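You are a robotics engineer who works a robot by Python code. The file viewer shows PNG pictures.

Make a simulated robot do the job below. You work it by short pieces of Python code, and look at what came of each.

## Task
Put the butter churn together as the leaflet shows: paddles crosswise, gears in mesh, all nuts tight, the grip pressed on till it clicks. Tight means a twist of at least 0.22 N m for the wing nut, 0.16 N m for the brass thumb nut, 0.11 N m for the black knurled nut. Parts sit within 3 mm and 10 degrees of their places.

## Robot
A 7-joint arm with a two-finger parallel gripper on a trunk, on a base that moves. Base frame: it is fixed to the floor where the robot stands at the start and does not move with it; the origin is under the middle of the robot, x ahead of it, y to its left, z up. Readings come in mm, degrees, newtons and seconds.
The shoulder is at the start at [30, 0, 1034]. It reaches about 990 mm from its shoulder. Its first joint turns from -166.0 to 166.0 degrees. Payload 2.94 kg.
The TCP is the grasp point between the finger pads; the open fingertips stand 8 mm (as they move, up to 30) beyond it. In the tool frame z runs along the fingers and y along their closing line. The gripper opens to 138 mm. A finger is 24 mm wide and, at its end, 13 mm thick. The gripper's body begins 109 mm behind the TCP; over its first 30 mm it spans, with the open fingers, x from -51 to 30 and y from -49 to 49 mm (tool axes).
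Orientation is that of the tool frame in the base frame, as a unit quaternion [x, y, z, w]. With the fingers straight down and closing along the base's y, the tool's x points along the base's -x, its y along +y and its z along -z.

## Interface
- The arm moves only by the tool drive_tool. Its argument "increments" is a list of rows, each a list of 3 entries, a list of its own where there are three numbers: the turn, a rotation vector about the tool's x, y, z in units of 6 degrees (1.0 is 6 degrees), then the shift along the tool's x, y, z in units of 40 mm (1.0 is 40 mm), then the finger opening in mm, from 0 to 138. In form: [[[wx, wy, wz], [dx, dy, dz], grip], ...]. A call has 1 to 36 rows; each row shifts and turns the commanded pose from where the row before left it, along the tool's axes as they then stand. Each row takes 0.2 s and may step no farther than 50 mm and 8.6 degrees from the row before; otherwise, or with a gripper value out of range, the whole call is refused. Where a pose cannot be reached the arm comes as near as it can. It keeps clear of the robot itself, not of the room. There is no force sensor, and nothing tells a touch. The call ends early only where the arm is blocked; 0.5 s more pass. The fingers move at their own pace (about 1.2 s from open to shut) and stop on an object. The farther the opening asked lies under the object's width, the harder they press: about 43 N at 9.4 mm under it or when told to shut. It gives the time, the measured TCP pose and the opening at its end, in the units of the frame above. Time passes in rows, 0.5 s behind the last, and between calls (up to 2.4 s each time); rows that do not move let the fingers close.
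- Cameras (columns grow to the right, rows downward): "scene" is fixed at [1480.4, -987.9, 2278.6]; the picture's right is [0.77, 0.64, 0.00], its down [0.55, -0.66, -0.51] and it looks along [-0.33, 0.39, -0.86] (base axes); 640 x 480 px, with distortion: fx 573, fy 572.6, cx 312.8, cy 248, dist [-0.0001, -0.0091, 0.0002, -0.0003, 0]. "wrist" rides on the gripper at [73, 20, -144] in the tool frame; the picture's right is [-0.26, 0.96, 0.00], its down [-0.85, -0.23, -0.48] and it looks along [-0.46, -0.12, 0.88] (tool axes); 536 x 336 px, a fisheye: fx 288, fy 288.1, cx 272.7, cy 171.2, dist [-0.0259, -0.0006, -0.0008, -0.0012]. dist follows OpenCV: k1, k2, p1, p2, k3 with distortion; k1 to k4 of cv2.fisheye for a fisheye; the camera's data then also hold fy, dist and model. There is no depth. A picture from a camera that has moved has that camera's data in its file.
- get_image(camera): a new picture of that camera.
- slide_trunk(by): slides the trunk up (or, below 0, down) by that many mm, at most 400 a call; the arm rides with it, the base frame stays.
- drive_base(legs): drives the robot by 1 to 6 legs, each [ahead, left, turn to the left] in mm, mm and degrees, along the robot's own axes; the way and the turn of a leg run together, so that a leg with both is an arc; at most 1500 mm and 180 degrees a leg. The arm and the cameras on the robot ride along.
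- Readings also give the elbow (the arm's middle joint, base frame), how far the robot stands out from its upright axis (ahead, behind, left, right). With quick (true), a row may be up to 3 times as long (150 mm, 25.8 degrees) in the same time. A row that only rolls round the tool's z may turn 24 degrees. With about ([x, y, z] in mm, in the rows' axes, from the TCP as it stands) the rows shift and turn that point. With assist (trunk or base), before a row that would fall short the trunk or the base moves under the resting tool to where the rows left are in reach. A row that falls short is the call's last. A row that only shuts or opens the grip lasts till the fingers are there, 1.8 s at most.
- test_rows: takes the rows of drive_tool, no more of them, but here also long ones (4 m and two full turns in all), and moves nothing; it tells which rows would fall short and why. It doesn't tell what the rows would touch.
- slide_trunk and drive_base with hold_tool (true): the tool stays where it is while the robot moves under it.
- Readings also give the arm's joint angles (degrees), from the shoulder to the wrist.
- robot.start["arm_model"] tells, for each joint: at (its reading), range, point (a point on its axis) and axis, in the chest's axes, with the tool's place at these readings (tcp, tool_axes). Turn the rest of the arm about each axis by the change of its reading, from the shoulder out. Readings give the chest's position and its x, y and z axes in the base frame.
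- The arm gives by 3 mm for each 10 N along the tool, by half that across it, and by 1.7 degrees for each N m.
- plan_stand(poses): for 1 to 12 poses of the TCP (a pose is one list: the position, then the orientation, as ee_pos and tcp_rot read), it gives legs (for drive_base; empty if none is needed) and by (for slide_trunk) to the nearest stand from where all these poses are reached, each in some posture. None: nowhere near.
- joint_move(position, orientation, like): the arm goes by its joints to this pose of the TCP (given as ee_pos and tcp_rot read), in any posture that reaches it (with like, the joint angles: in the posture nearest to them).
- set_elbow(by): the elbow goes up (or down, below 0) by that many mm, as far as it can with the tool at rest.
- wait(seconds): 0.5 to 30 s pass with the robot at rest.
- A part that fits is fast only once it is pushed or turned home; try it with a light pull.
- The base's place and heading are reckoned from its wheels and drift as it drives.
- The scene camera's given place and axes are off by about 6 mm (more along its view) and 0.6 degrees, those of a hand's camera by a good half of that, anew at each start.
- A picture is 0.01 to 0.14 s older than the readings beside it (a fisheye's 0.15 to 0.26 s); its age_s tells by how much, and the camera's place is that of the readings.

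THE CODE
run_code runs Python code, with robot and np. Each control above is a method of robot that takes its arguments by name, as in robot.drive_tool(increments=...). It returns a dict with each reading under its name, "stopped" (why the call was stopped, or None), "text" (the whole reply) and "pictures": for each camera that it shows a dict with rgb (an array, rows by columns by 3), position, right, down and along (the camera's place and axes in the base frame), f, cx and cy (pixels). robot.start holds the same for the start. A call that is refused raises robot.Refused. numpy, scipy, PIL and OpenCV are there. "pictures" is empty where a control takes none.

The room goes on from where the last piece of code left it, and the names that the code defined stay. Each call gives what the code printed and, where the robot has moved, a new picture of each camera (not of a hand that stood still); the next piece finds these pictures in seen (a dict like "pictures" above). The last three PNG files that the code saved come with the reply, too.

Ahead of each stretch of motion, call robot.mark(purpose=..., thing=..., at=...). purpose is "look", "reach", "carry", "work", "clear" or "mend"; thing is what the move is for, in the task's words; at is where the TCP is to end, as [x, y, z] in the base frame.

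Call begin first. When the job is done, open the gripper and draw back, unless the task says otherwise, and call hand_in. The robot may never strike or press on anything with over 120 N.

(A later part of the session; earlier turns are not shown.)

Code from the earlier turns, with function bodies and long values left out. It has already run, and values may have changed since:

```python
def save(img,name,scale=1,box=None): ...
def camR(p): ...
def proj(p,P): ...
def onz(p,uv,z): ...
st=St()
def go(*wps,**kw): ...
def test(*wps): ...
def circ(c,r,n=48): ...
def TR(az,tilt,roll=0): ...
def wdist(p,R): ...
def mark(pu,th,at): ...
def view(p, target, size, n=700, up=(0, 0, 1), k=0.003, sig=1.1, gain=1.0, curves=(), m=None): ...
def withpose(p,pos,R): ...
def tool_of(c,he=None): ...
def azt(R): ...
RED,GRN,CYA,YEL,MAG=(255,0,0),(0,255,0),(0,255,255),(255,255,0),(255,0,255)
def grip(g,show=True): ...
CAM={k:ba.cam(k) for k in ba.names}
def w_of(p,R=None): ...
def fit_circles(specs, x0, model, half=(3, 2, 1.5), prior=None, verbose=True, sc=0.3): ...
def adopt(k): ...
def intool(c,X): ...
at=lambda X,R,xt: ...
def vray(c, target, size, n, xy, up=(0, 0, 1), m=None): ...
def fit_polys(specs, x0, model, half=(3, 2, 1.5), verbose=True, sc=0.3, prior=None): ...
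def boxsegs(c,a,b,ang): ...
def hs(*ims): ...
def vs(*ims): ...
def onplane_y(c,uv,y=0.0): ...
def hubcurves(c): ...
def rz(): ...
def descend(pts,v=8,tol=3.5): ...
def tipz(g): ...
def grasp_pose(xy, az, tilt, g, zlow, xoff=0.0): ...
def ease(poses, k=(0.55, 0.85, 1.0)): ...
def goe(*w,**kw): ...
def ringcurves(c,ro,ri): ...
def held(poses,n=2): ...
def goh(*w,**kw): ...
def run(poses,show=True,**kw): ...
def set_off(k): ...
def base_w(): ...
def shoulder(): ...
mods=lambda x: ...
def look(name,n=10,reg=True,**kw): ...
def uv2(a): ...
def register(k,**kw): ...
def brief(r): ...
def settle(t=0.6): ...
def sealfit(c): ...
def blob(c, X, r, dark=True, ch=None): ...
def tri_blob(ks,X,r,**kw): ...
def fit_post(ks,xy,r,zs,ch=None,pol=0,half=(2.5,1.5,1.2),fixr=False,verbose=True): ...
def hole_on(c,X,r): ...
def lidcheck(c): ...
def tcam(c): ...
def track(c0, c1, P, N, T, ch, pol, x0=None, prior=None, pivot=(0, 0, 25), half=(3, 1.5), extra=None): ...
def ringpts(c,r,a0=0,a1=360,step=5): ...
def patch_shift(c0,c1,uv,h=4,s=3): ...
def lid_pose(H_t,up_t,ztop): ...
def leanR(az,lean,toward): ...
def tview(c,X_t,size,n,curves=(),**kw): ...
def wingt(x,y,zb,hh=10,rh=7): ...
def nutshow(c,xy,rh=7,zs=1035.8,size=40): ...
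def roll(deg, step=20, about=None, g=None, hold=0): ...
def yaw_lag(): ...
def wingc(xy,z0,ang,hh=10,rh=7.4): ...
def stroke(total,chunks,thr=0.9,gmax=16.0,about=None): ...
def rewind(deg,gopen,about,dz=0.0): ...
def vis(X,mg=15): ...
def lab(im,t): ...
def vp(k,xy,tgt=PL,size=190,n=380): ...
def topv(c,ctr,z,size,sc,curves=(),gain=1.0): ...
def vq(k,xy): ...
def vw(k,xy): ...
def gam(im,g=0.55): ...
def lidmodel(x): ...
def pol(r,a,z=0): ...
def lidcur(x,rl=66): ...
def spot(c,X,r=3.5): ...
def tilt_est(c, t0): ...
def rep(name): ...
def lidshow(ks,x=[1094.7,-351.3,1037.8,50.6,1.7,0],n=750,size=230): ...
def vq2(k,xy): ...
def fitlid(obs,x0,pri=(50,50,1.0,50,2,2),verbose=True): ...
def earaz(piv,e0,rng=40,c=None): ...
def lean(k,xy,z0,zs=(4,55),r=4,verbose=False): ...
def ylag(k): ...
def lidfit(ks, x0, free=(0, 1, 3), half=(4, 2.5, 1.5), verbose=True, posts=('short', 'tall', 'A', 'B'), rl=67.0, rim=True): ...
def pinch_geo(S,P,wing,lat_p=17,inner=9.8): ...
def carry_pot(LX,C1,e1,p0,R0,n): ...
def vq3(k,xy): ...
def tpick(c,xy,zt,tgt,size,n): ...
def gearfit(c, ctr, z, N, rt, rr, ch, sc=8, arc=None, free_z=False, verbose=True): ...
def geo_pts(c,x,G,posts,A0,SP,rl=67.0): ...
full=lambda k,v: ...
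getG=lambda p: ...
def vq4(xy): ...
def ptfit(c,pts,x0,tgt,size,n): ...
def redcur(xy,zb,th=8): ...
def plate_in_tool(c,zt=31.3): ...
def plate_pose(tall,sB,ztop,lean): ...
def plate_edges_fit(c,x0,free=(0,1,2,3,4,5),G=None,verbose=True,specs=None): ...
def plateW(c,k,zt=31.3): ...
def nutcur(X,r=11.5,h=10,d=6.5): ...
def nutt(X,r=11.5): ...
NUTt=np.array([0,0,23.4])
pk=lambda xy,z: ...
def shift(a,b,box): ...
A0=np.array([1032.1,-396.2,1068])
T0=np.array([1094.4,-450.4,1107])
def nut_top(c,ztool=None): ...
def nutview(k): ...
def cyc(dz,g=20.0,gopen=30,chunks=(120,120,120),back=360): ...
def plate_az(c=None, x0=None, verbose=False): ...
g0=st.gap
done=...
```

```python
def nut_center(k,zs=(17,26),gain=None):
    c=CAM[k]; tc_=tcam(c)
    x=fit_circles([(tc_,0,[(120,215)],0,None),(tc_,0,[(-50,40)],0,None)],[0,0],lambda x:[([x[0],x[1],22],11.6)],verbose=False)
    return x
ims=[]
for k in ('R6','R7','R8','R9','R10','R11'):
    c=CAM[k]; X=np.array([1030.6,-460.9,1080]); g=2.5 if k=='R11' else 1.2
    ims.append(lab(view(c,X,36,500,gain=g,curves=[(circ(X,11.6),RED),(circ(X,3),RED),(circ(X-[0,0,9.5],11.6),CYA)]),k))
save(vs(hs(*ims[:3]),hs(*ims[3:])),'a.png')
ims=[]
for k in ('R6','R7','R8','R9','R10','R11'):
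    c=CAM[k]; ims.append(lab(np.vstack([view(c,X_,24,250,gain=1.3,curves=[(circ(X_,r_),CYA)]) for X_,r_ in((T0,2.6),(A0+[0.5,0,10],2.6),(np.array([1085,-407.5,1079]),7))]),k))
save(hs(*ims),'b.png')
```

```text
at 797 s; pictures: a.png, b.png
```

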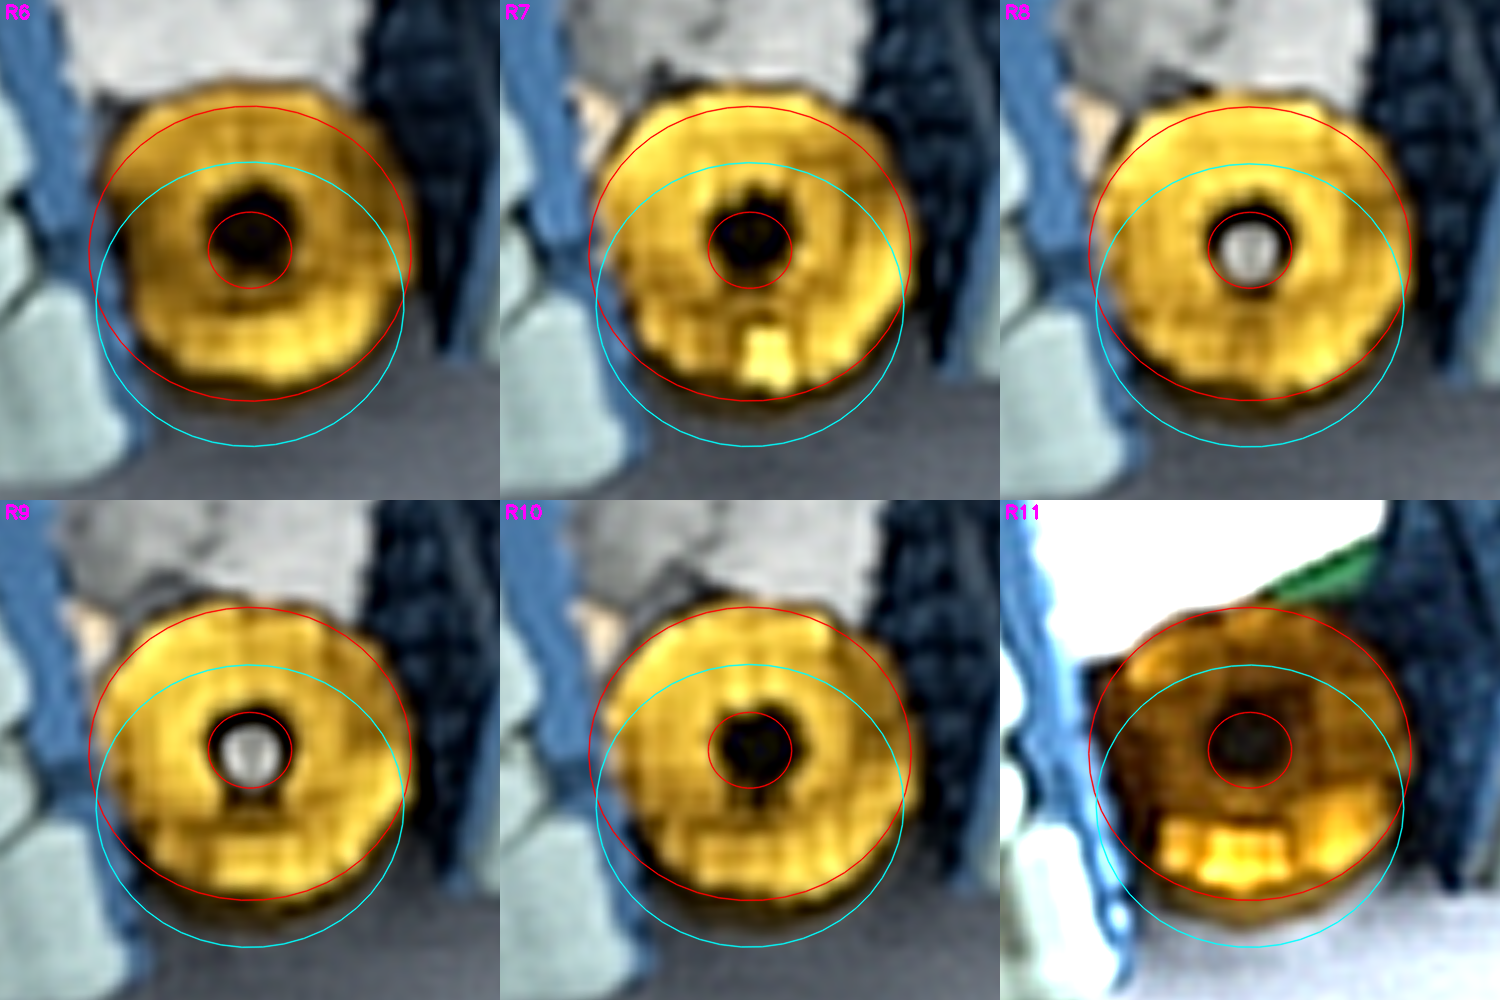

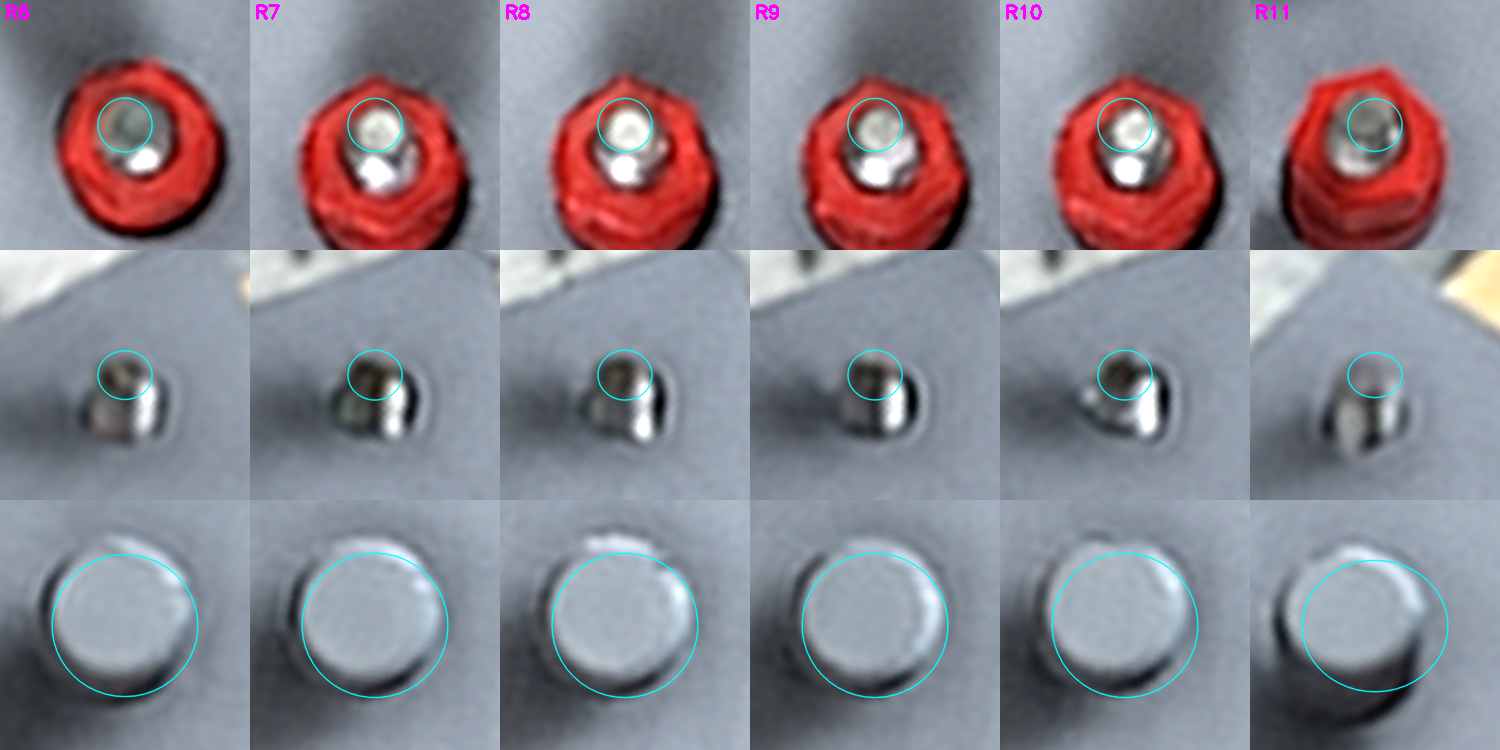

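```python
def red_xy(n=2,X=None):
    X=np.array([1094.4,-450.4,1088]) if X is None else np.array(X,float)
    ps=[robot.get_image(camera='scene')['pictures']['scene'] for _ in range(n)]; c=withpose(dict(ps[-1]),CAM['S']['position'],camR(CAM['S']))
    im=np.mean([p['rgb'].astype(np.float32) for p in ps],0); u,v=np.round(proj(c,X)[0]).astype(int); s=im[v-12:v+13,u-12:u+13]
    w=np.clip((s[...,0]-np.maximum(s[...,1],s[...,2]))/(s.sum(2)+30)-0.2,0,0.15); yy,xx=np.mgrid[v-12:v+13,u-12:u+13]
    return onz(c,np.array([(w*xx).sum(),(w*yy).sum()])/w.sum(),X[2])[:2],float(w.sum()/0.15)
adopt('R11'); p=np.array([1030.6,-460.9,1102.5]); R=TR(176.9+18,0)
run([(st.p,st.R,28)],False); go(dict(p=p,R=R,g=28),show=False); grip(0); print(w_of(st.mp))
z0=w_of(st.mp)[2]; go(dict(p=p+[0,0,-3.5]),show=False); print(w_of(st.mp),st.gap,yaw_lag())
r0,a0=red_xy(); print(r0,a0); done=0
for i in range(8):
    roll(10,5); done+=10; r1,a1=red_xy(); print(done,'gap',st.gap,'lag',np.round(yaw_lag(),2),'z %.1f'%w_of(st.mp)[2],'tube moved',np.round(r1-r0,1),round(a1))
    if np.linalg.norm(r1-r0)>1.5 or st.gap>23.0: break
look('R12',n=6); save(vs(nutview('R11'),nutview('R12')),'a.png')
```

```text
t 802.5 pos [1031.8 -461.1 1104.4] err [ 1.2 -0.2  1.9] rot err [0.2  0.26 0.63] gap 22.5 J [58.5, 42.5, 20.1, 71.7, -14.1, 68.2, -147.7] stop None
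[1031.81 -461.07 1104.4 ]
[1031.81 -461.07 1104.3 ] 22.5 (np.float64(0.8091703131742234), np.float64(0.6341464750297459))
[1098.54 -454.51] 36.75663757324219
10 gap 22.5 lag [0.52 0.62] z 1102.7 tube moved [-0.  0.] 37
20 gap 22.8 lag [0.77 0.88] z 1102.4 tube moved [-0.2 -0.2] 36
30 gap 22.8 lag [0.98 0.87] z 1101.5 tube moved [ 1.4 -4.3] 35
R12 n 1097 med px 0.17 tool [1030.5  -459.33 1102.4 ] [166.65   0.04  -0.45] d [-0.07  0.15  0.77  0.79 -0.31  1.92] sd [0.02 0.02 0.02 0.19 0.15 0.16] vs cmd 
   true - cmd [-0.1   1.57  3.4 ] [ 0.45 -0.07  1.75]
at 808 s; pictures: scene, wrist, a.png
```

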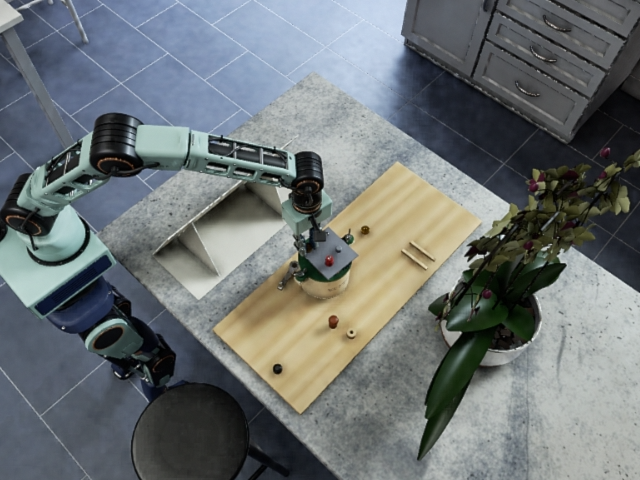

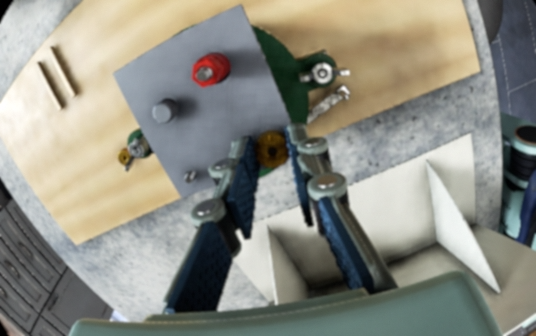

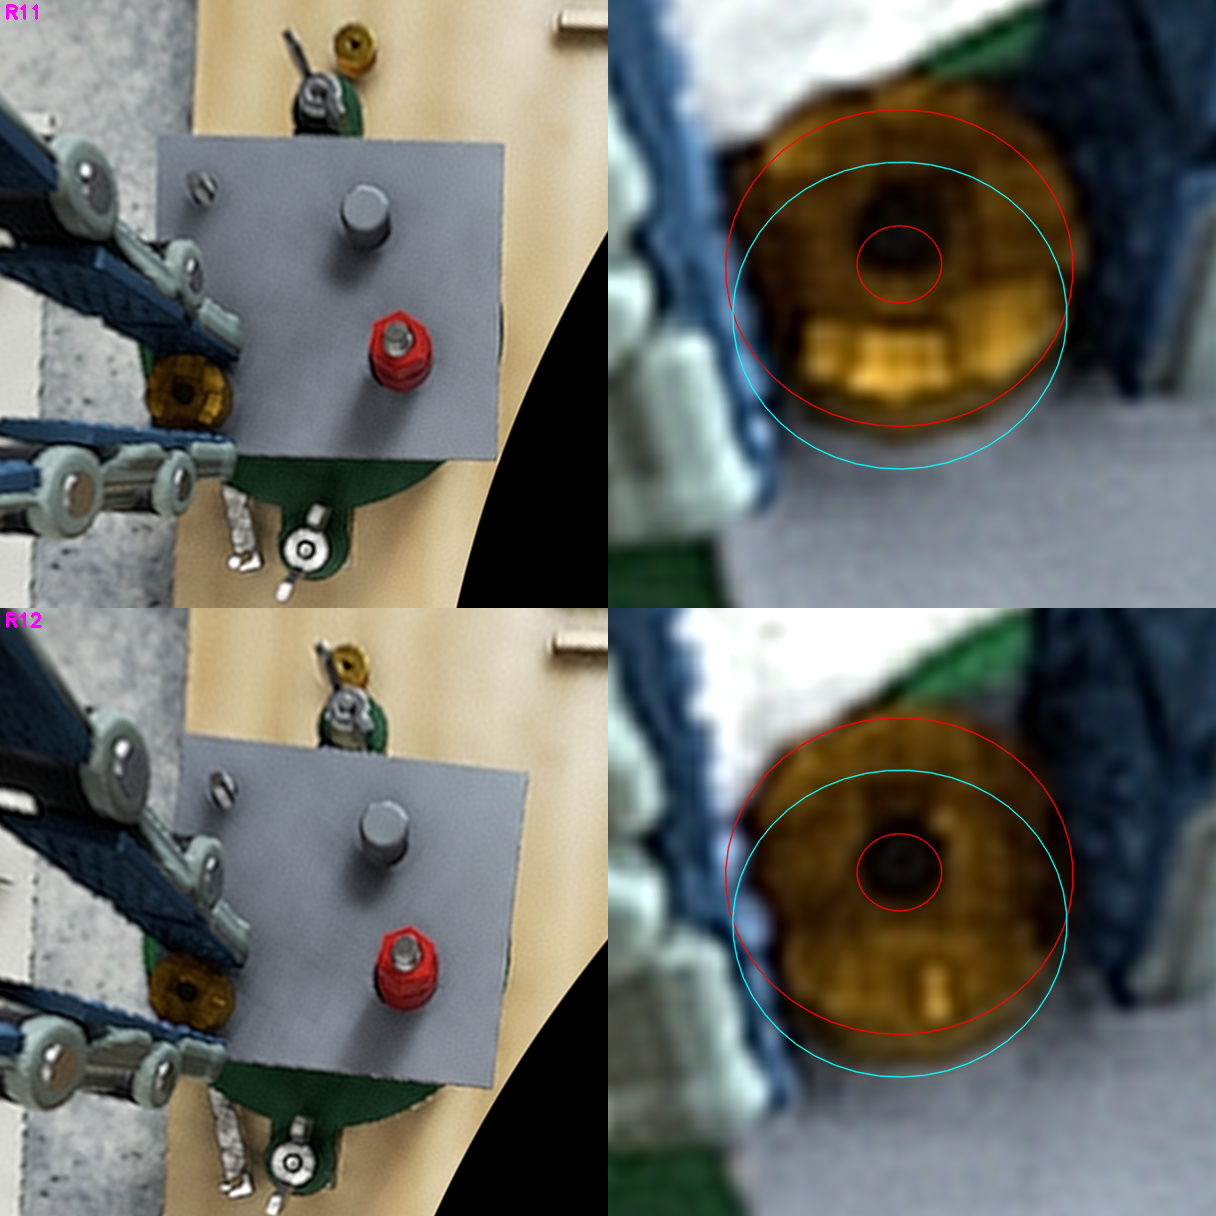

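```python
mark('clear','brass thumb nut',[1030,-455,1135])
run([(st.p+[0,0,3],st.R,32)],False); print('free lag',np.round(yaw_lag(),2),w_of(st.mp)-st.p)
R2n=leanR(212,15,32); P2=np.array([1060.3,-249.2,933.3]); pk2=at(P2,R2n,[-5,0,27.1]); print(pk2,wdist(pk2,R2n),pk2+R2n.apply([-12,0,30]))
wp=[dict(p=st.p+[0,0,32],g=36,n=1),dict(p=[1032,-380,1140],R=leanR(185,5,32),g=36),dict(p=[1042,-290,1095],R=leanR(203,12,32),g=36),dict(p=[1052,-258,1020],R=R2n,g=36),dict(p=pk2+[0,0,18],g=36)]
if test(*wp,dict(p=pk2)):
    mark('reach','brass thumb nut',pk2); goe(*wp); settle(0.6); look('T1',n=6); c=CAM['T1']; X=hole_on(c,[1060.3,-249.2,936.5],2.8); print(X)
    save(view(c,X,60,700,curves=nutcur(X),gain=1.4),'a.png')
```

```text
free lag [0.33 0.41] [ 0.82  1.03 -0.1 ]
[1058.45 -250.36  960.77] 701.299703599509 [1055.2  -252.39  928.69]
every row is in reach
t 811.4 pos [1059.1 -248.4  981.8] err [0.6 1.9 3. ] rot err [0.39 0.15 0.3 ] gap 35.7 J [38.7, 73.9, 17.6, 31.8, -24.0, 61.9, -153.1] stop None
T1 n 1199 med px 0.15 tool [1059.81 -249.06  983.16] [-147.85  -15.04   -0.34] d [-0.14  0.02 -0.35  1.54 -1.23  1.29] sd [0.03 0.02 0.02 0.15 0.13 0.19] vs cmd 
   true - cmd [1.37 1.3  4.39] [0.3  0.15 0.15]
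[1060.78 -249.24  936.5 ]
at 812 s; pictures: scene, wrist, a.png
```

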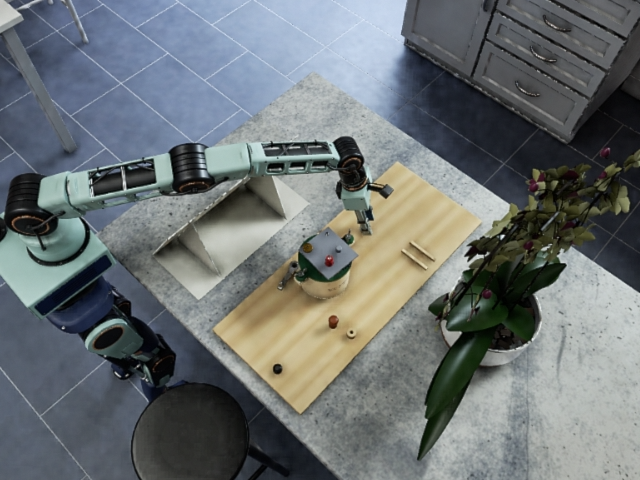

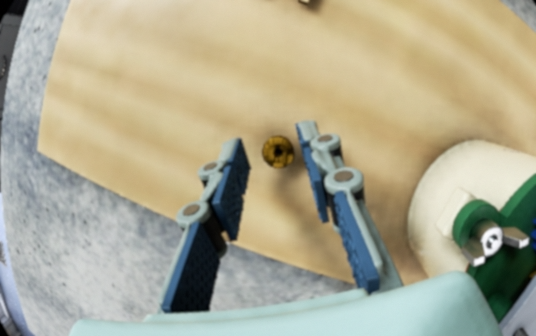

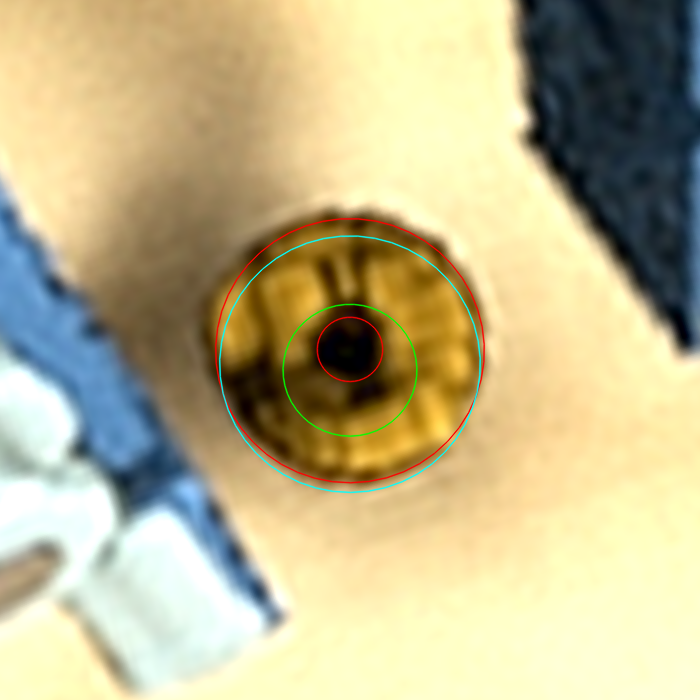

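```python
adopt('T1'); P2=np.array([1060.6,-249.5,933.3]); pk2=at(P2,R2n,[-5,0,27.1])
goe(dict(p=pk2+[0,0,0.3],R=R2n,g=31,v=10)); grip(0); settle(0.5); look('T2',n=6); c=CAM['T2']
X=hole_on(c,[*P2[:2],936.5],2.8); NUT2=intool(c,X); tp_,tR_=tool_of(c); up2=tR_.inv().apply([0,0,1]); print(X,NUT2,tp_+tR_.apply([-12,0,30]))
save(view(c,X,50,700,curves=nutcur(X),gain=1.4),'a.png')
```

```text
t 813.2 pos [1057.7 -249.8  960.1] err [-1.1  0.8 -1. ] rot err [ 0.02 -0.06 -0.13] gap 30.8 J [38.5, 74.9, 16.9, 33.4, -24.5, 59.5, -151.8] stop None
t 814.0 pos [1057.6 -249.8  960.1] err [-1.2  0.8 -1. ] rot err [ 0.02 -0.06 -0.13] gap 22.1 J [38.4, 75.0, 16.9, 33.4, -24.5, 59.5, -151.8] stop None
T2 n 942 med px 0.17 tool [1058.38 -251.2   960.31] [-148.33  -15.09    0.17] d [-0.23  0.   -0.29  2.59 -1.37  2.04] sd [0.04 0.02 0.03 0.17 0.14 0.21] vs cmd 
   true - cmd [-0.37 -0.54 -0.76] [-0.1  -0.17 -0.33]
[1060.5  -249.73  936.5 ] [-3.71 -0.21 23.66] [1055.22 -253.26  928.22]
at 815 s; pictures: scene, wrist, a.png
```

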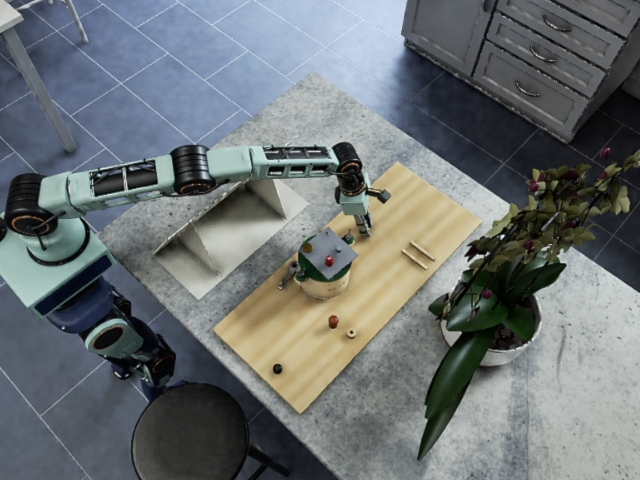

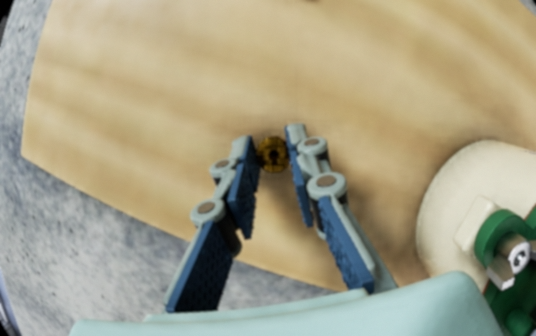

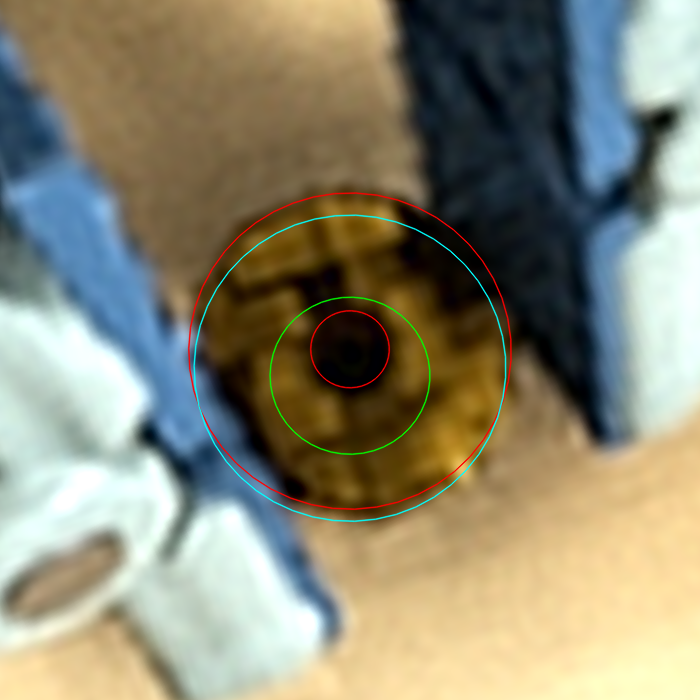

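```python
adopt('T2'); R2n=st.R; SA=np.array([1037.6,-396.6]); mark('carry','brass thumb nut',at([*SA,1083.5],R2n,NUT2))
ph=at([SA[0]+19,SA[1]+12,1106],R2n,NUT2)
goe(dict(p=st.p+[0,0,18],n=1),dict(p=[1052,-262,1050]),dict(p=[1052,-310,1128]),dict(p=ph,v=35)); settle(0.6); look('T3',n=6); c=CAM['T3']
A1=np.r_[SA,1078.5]; tp_,tR_=tool_of(c); X=tp_+tR_.apply(NUT2)
save(hs(view(c,[1060,-420,1070],150,700,curves=[(circ(A1,2.6),CYA)]),view(c,A1+[7,4,0],50,700,gain=1.3,curves=[(circ(A1,2.6),CYA),(circ(A1-[0,0,10],4),RED),(circ(X,11.6),RED),(circ(X,3),RED)])),'a.png')
```

```text
t 817.3 pos [1052.9 -385.6 1129.9] err [-1.5  0.5  0.1] rot err [0.12 0.11 0.21] gap 22.1 J [53.1, 41.0, 19.8, 71.4, -20.2, 55.8, -156.2] stop None
T3 n 2390 med px 0.13 tool [1054.   -387.24 1129.81] [-148.32  -15.05    0.12] d [-0.22  0.1  -0.14  1.46  0.04  0.46] sd [0.01 0.01 0.   0.08 0.1  0.05] vs cmd 
   true - cmd [-0.48 -1.17  0.  ] [0.02 0.07 0.01]
at 818 s; pictures: scene, wrist, a.png
```

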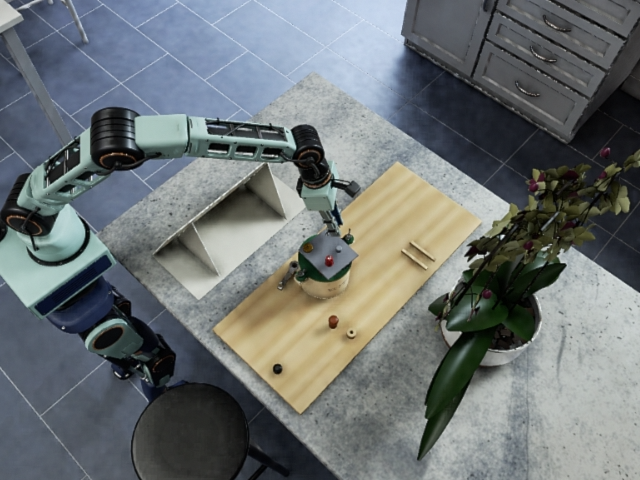

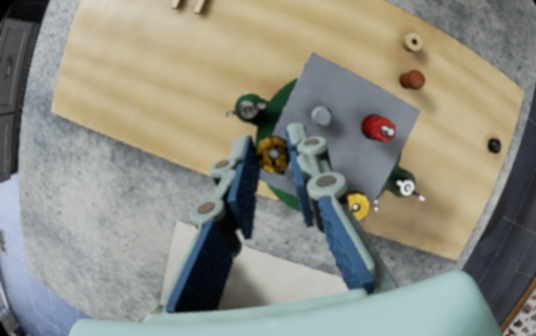

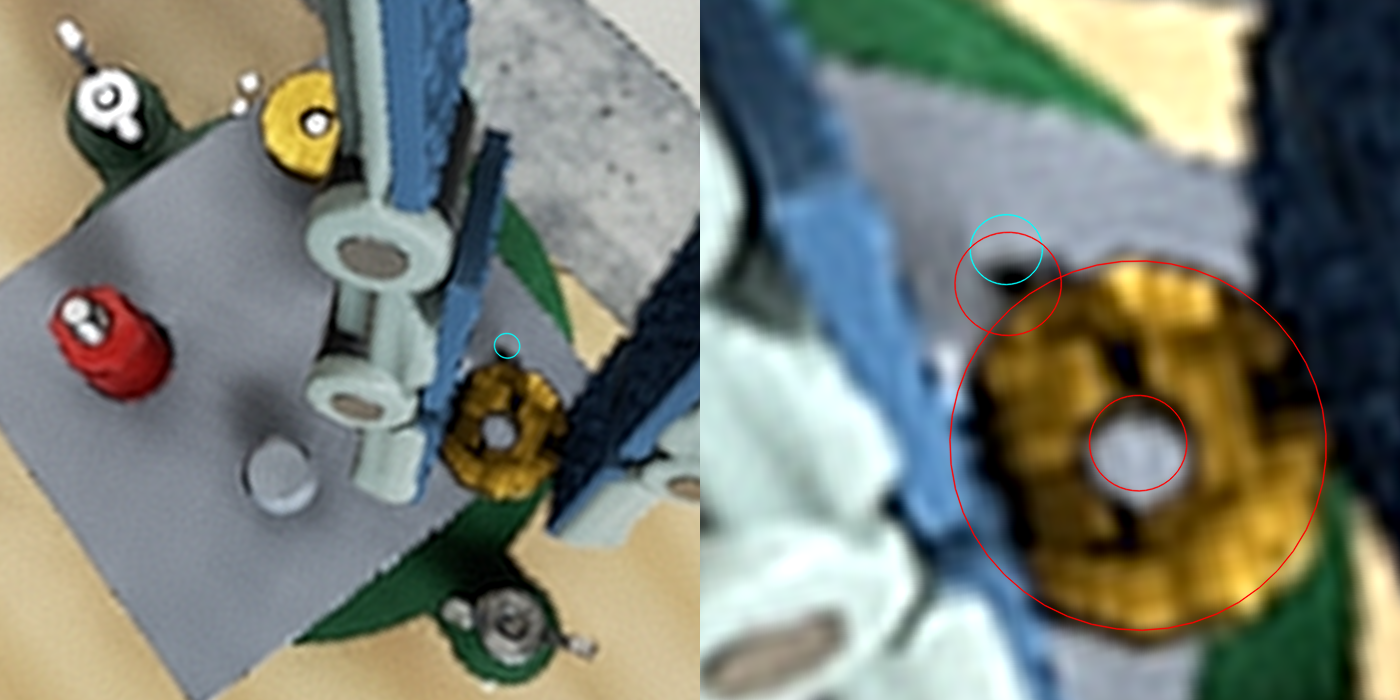

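```python
c=CAM['T3']; tg=[1060,-420,1070]; pk=lambda xy,z: onz(c,vray(c,tg,150,700,xy),z)
Bq=pk((316,123),1079); Tq=pk((78,310),1107); print(Bq,Tq,np.linalg.norm((Bq-Tq)[:2]),pk((514,624),1049.5),pk((106,96),1049.5))
Adir=onz(c,vray(c,A1+[7,4,0],50,700,(313,288)),1078.5); print('direct',Adir)
def rigid(src,dst):
    src=np.array(src,float); dst=np.array(dst,float); a=src-src.mean(0); b=dst-dst.mean(0); th=np.arctan2((a[:,0]*b[:,1]-a[:,1]*b[:,0]).sum(),(a*b).sum())
    M=np.array([[np.cos(th),-np.sin(th)],[np.sin(th),np.cos(th)]]); return (lambda q: (np.array(q,float)-src.mean(0))@M.T+dst.mean(0)),np.degrees(th)
f_,th=rigid([[1031.0,-460.9],[1094.4,-450.3]],[Bq[:2],Tq[:2]]); print(th,f_([1032.6,-396.2]))
save(hs(view(c,Bq,30,500,curves=[(circ(Bq,2.6),CYA),(circ(Bq+[0,0,1.2],11.6),RED)]),view(c,Tq,30,500,curves=[(circ(Tq,2.6),CYA)]),view(c,Adir,20,500,gain=1.6,curves=[(circ(Adir,2.6),CYA)])),'a.png')
```

```text
[1031.43 -459.2  1079.  ] [1095.11 -453.79 1107.  ] 63.9095271112076 [1074.72 -353.13 1049.5 ] [1054.75 -510.97 1049.5 ]
direct [1040.41 -395.73 1078.5 ]
-4.63142921251609 [1038.07 -394.86]
at 818 s; pictures: a.png
```

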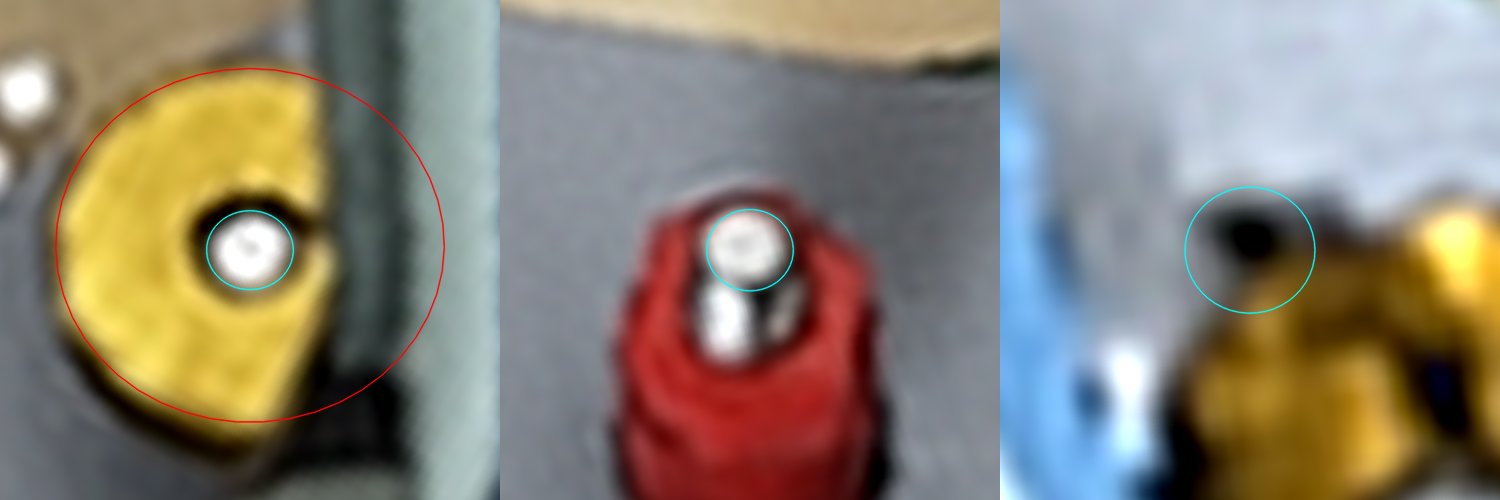

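```python
adopt('T3'); SA=np.array([1038.4,-394.9]); R=R2n
goe(dict(p=at([SA[0]+3,SA[1]+2,1097],R,NUT2),R=R,n=1),dict(p=at([*SA,1090.8],R,NUT2),n=1)); settle(0.6); look('T4',n=6); c=CAM['T4']
A1=np.r_[SA,1078.5]; tp_,tR_=tool_of(c); X=tp_+tR_.apply(NUT2); print(X)
save(hs(view(c,Bq,30,500,curves=[(circ(Bq,2.6),CYA)]),view(c,Tq,30,500,curves=[(circ(Tq,2.6),CYA)]),view(c,A1,30,500,gain=1.4,curves=[(circ(A1,2.6),CYA),(circ(X,11.6),RED),(circ(X,3.3),RED),(circ(X-[0,0,9.5],3.3),YEL)])),'a.png')
```

```text
t 819.0 pos [1038.  -394.9 1113.9] err [ 1.7  1.5 -0.7] rot err [0.12 0.11 0.21] gap 22.1 J [53.3, 38.8, 19.5, 78.0, -20.5, 51.6, -154.4] stop None
T4 n 2280 med px 0.13 tool [1036.84 -395.77 1114.03] [-148.32  -15.05    0.12] d [-0.11  0.13 -0.24  2.19 -0.45  1.71] sd [0.01 0.01 0.01 0.08 0.09 0.06] vs cmd 
   true - cmd [ 0.56  0.59 -0.58] [0.03 0.06 0.01]
[1038.93 -394.29 1090.22]
at 820 s; pictures: scene, wrist, a.png
```

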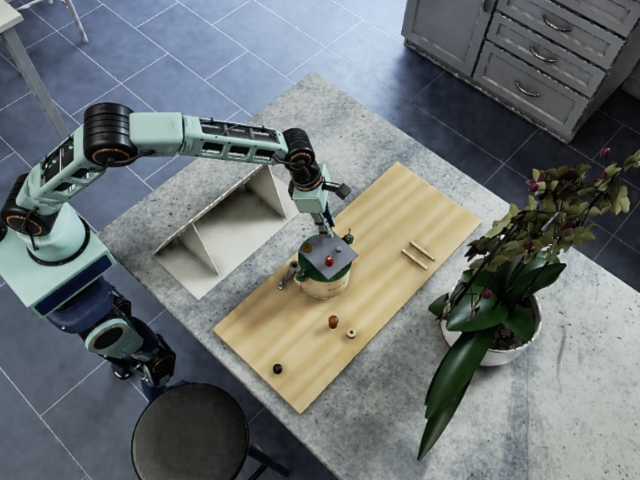

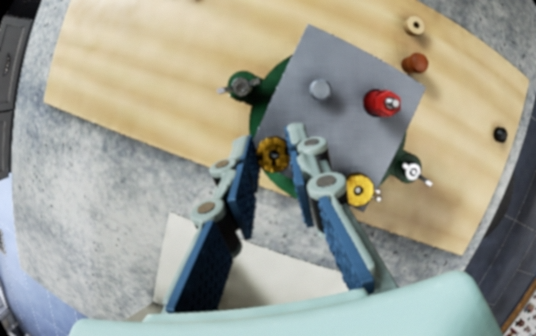

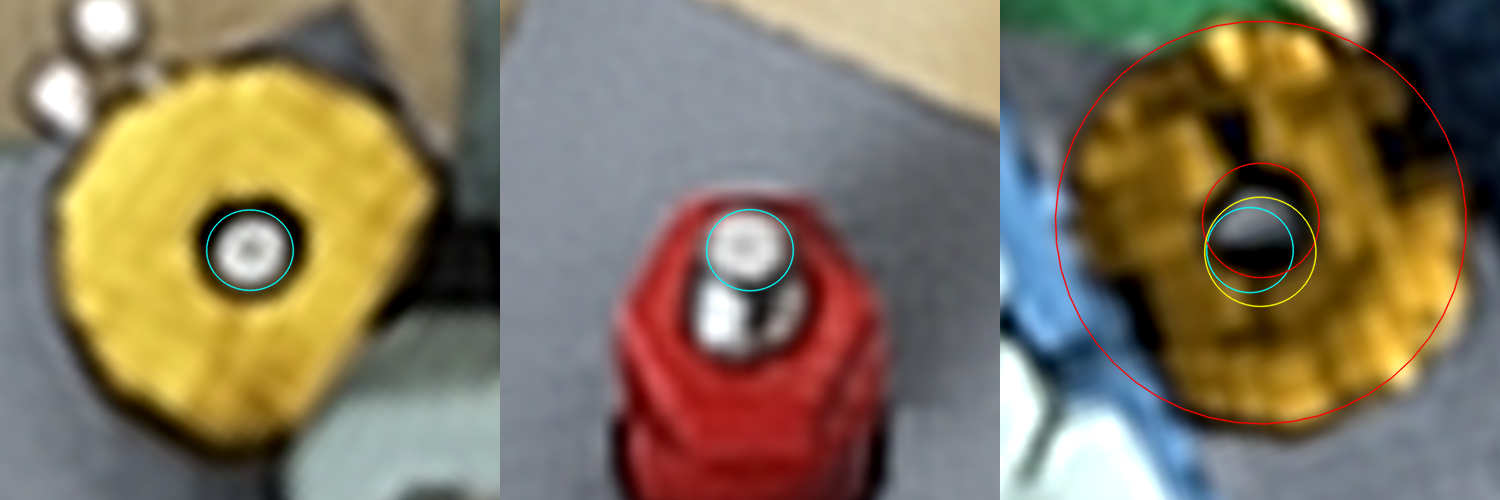

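```python
adopt('T4'); R=R2n
go(dict(p=at([*SA,1089.5],R,NUT2),R=R,n=1),show=False)
descend([at([*SA,1086],R,NUT2),at([*SA,1082.3],R,NUT2)],v=3,tol=2.2); settle(0.5); look('T5',n=6); c=CAM['T5']
tp_,tR_=tool_of(c); X=tp_+tR_.apply(NUT2); print(X)
save(hs(view(c,Bq,30,500,curves=[(circ(Bq,2.6),CYA)]),view(c,Tq,30,500,curves=[(circ(Tq,2.6),CYA)]),view(c,A1,30,500,gain=1.4,curves=[(circ(A1,2.6),CYA),(circ(X,11.6),RED),(circ(X,3.3),RED),(circ(X-[0,0,9.5],3.3),YEL)])),'a.png')
```

```text
at [1036.3 -396.4 1109.8] lag [ 0.24 -0.61 -0.01] gap 22.1
at [1036.3 -396.4 1106.1] lag [ 0.54 -0.62  1.89] gap 22.1
T5 n 2263 med px 0.13 tool [1037.16 -397.2  1106.94] [-148.36  -15.1     0.26] d [-0.19  0.06 -0.3   1.71 -0.82  0.15] sd [0.01 0.01 0.01 0.08 0.09 0.07] vs cmd 
   true - cmd [ 0.88 -0.83  0.84] [-0.08 -0.05 -0.02]
[1039.31 -395.77 1083.14]
at 822 s; pictures: scene, wrist, a.png
```

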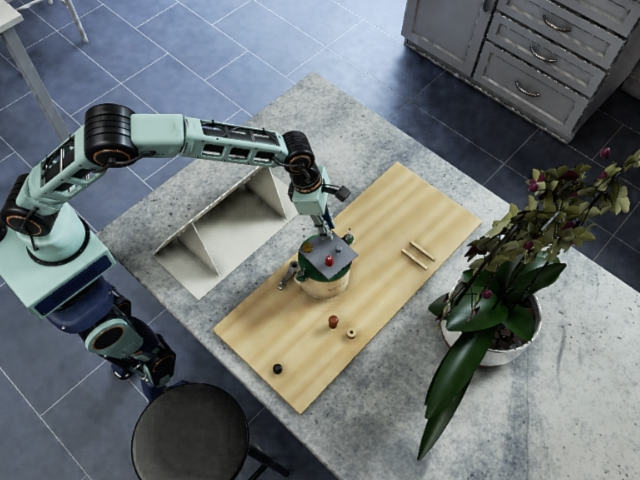

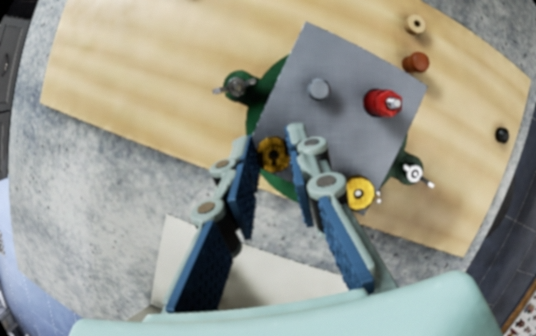

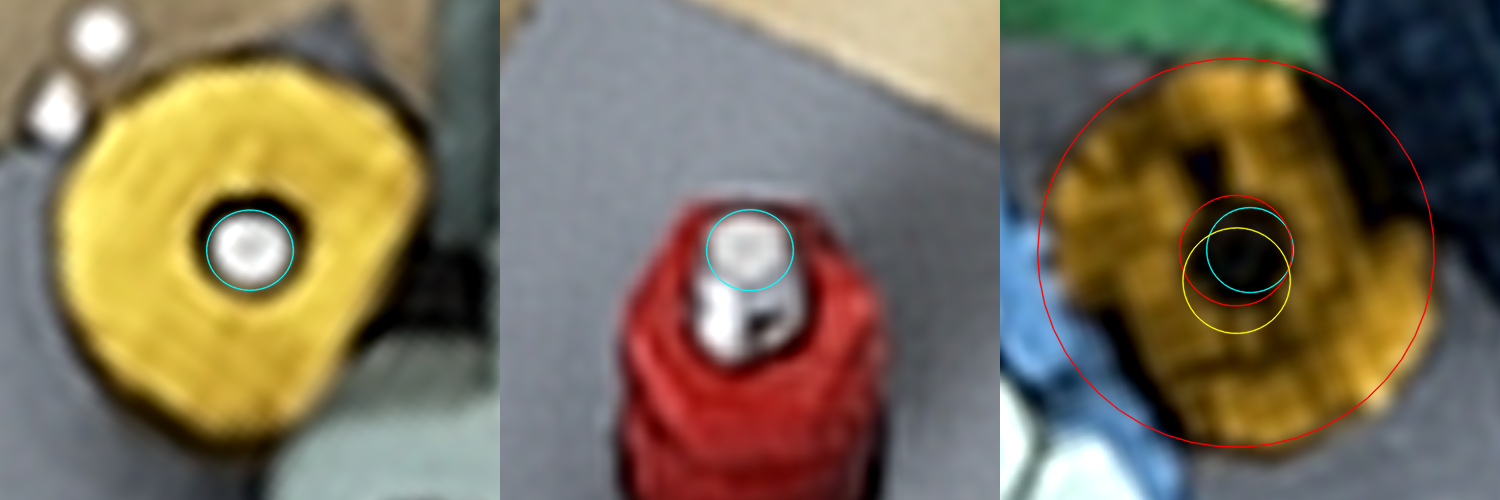

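```python
adopt('T5'); SA=np.array([1039.4,-395.7]); mark('work','brass thumb nut',[*SA,1102])
p0,R0=st.p.copy(),st.R; R1=TR(211.7,0); p1=np.array([*SA,1106.3])
run([(p0,R0,32)],False); goe(dict(p=p1,R=R1,g=32,w=6),show=False); settle(0.5); look('T6',n=4); c=CAM['T6']
save(hs(view(c,[*SA,1083],40,600,gain=1.3,curves=[(circ([*SA,1083.1],11.6),RED),(circ([*SA,1083.1],3.3),RED)]),tview(c,NUTt+[3,0,0],40,600,gain=1.4,curves=nutt(NUTt))),'a.png')
```

```text
T6 n 1946 med px 0.13 tool [1038.49 -395.67 1105.51] [-147.88    0.1     0.05] d [-0.15  0.16 -0.19  1.91  1.02  0.06] sd [0.02 0.02 0.01 0.11 0.13 0.13] vs cmd 
   true - cmd [-0.91  0.03 -0.79] [-0.09  0.06  0.42]
at 824 s; pictures: scene, wrist, a.png
```

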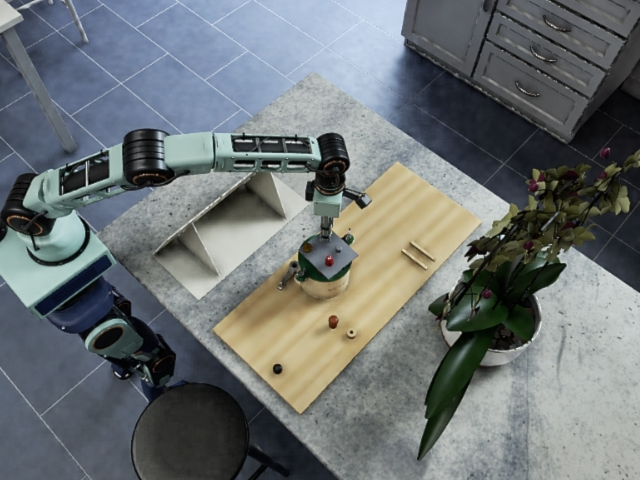

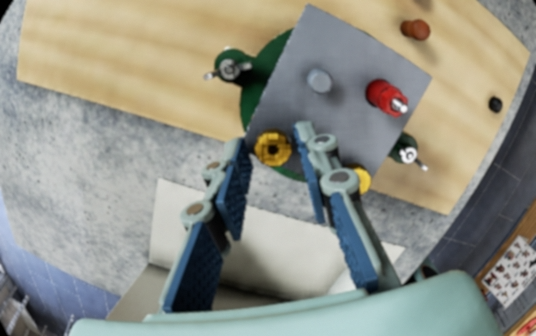

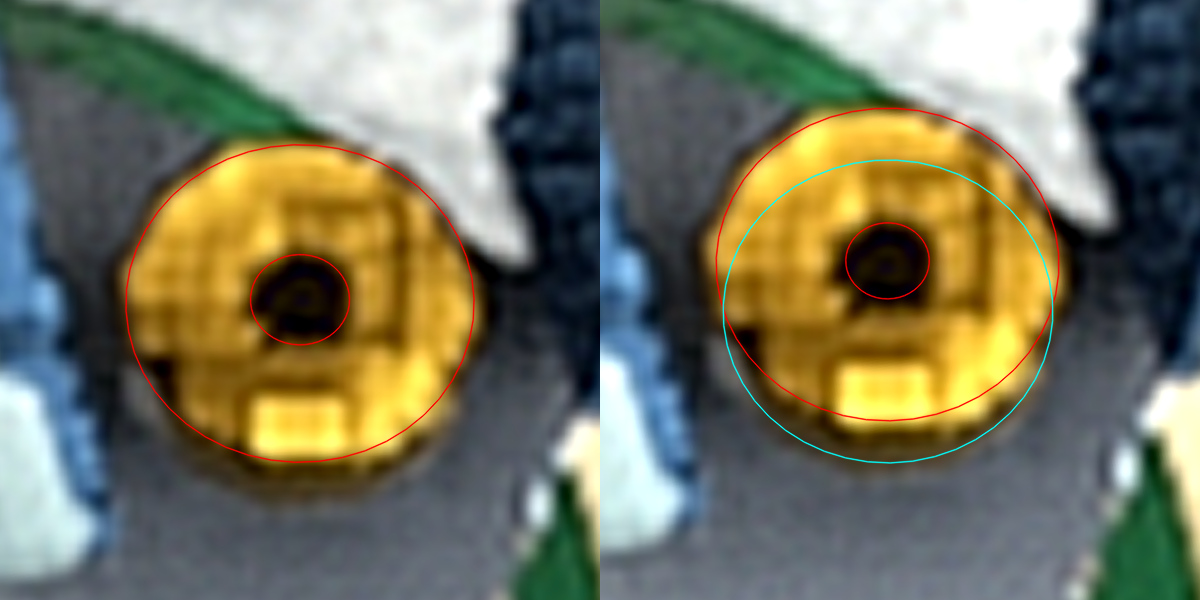

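```python
adopt('T6'); go(dict(p=[*SA,1106.5],R=TR(212,0),g=32),show=False); grip(0); go(dict(p=[*SA,1104.5]),show=False); print(w_of(st.mp))
roll(352,23.5); print(st.gap,w_of(st.mp),st.last['joint angles']); settle(0.5); look('T7',n=4)
def cyc2(ztrue,xy,chunks,back=360,g=20.0,gopen=30,k=None):
    e=(tool_of(CAM[k])[0]-st.p) if k else np.r_[0,0,w_of(st.mp)[2]-st.p[2]]
    run([(st.p,st.R,gopen)],False); roll(-back,24)
    ez=w_of(st.mp)[2]-st.p[2]; tgt=np.array([st.p[0],st.p[1],ztrue-ez])
    if abs(tgt[2]-st.p[2])>0.5: run([(tgt,st.R,gopen)],False)
    run([(st.p,st.R,g)],False); out=[st.gap]; done=0
    for d in chunks:
        roll(d,24); out.append(st.gap); done+=d
        if st.gap>min(out)+0.35: break
    print('gaps',out,'turned',done,'pos',np.round(w_of(st.mp),1),'cmd z %.1f'%st.p[2],'j7',st.last['joint angles'][6],'t',st.last['clock']); return done
def nutview(k,X=None):
    c=CAM[k]; X=np.r_[SA,1080.3] if X is None else X
    return hs(lab(topv(c,[1064,-432],1068,190,2.6),k),view(c,X,36,494,gain=1.2,curves=[(circ(X,11.6),RED),(circ(X,3),RED)]))
d=cyc2(1104.8,SA,(189,171)); 
if d==360: d=cyc2(1104.0,SA,(117,126,117))
settle(0.5); look('T8',n=4); save(vs(nutview('T7'),nutview('T8')),'a.png')
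```

```text
t 825.6 pos [1040.  -395.8 1105.8] err [ 0.6 -0.1 -0.7] rot err [ 0.11  0.03 -0.19] gap 22.4 J [51.9, 52.2, 20.9, 53.7, -16.8, 76.6, -160.6] stop None
[1040.02 -395.79 1105.8 ]
22.2 [1038.82 -395.19 1104.3 ] [24.2, 56.4, -42.8, 54.3, 35.0, 79.6, 168.0]
T7 n 1806 med px 0.14 tool [1039.77 -395.56 1104.88] [-140.44   -0.29    0.21] d [-0.12  0.03 -0.24  1.51 -0.19  0.22] sd [0.02 0.02 0.01 0.09 0.12 0.07] vs cmd 
   true - cmd [0.37 0.14 0.38] [ 0.02 -0.36 -0.44]
gaps [22.2, 22.2, 22.2] turned 360 pos [1039.3 -395.4 1104.1] cmd z 1105.2 j7 168.5 t 839.8
gaps [22.6, 22.6, 22.6, 22.6] turned 360 pos [1039.3 -395.  1104.3] cmd z 1105.2 j7 168.4 t 849.8
T8 n 1793 med px 0.13 tool [1039.87 -395.55 1104.83] [-140.71    0.26   -0.12] d [-0.24  0.08 -0.32  1.4   0.92 -0.03] sd [0.02 0.02 0.01 0.09 0.12 0.08] vs cmd 
   true - cmd [ 0.47  0.15 -0.37] [-0.07  0.28 -0.71]
at 850 s; pictures: scene, wrist, a.png
```

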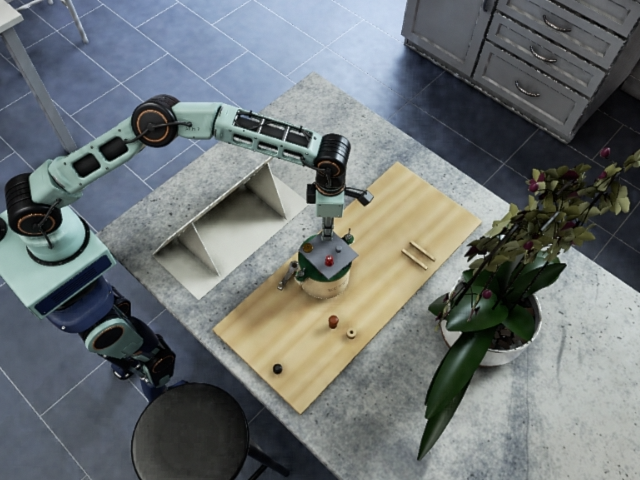

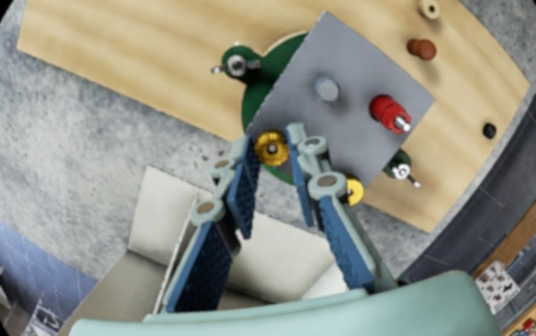

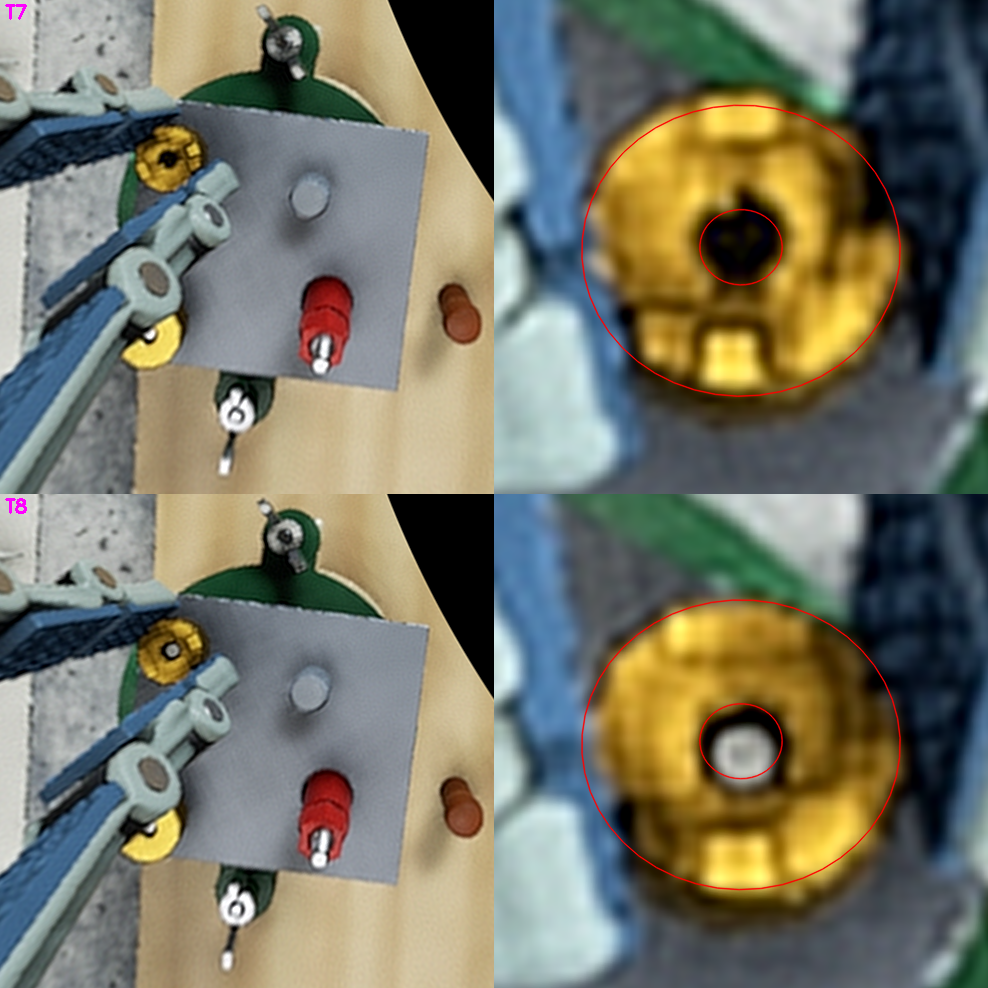

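```python
d=cyc2(1103.0,SA,(45,)*8); settle(0.5); look('T9',n=4); save(vs(nutview('T8'),nutview('T9')),'a.png'); print(azt(st.R))
```

```text
gaps [22.5, 22.5, 22.5, 22.5, 22.5, 22.5, 22.5, 22.5, 22.5] turned 360 pos [1039.  -394.3 1101.8] cmd z 1102.8 j7 168.3 t 862.6
T9 n 1789 med px 0.14 tool [1040.11 -395.23 1102.05] [-140.51   -0.08   -0.02] d [-0.07 -0.02 -0.2   1.9   1.3   0.76] sd [0.02 0.02 0.01 0.09 0.12 0.08] vs cmd 
   true - cmd [ 0.71  0.47 -0.75] [ 0.07 -0.05 -0.51]
[-140.   -0.    0.]
at 863 s; pictures: scene, wrist, a.png
```

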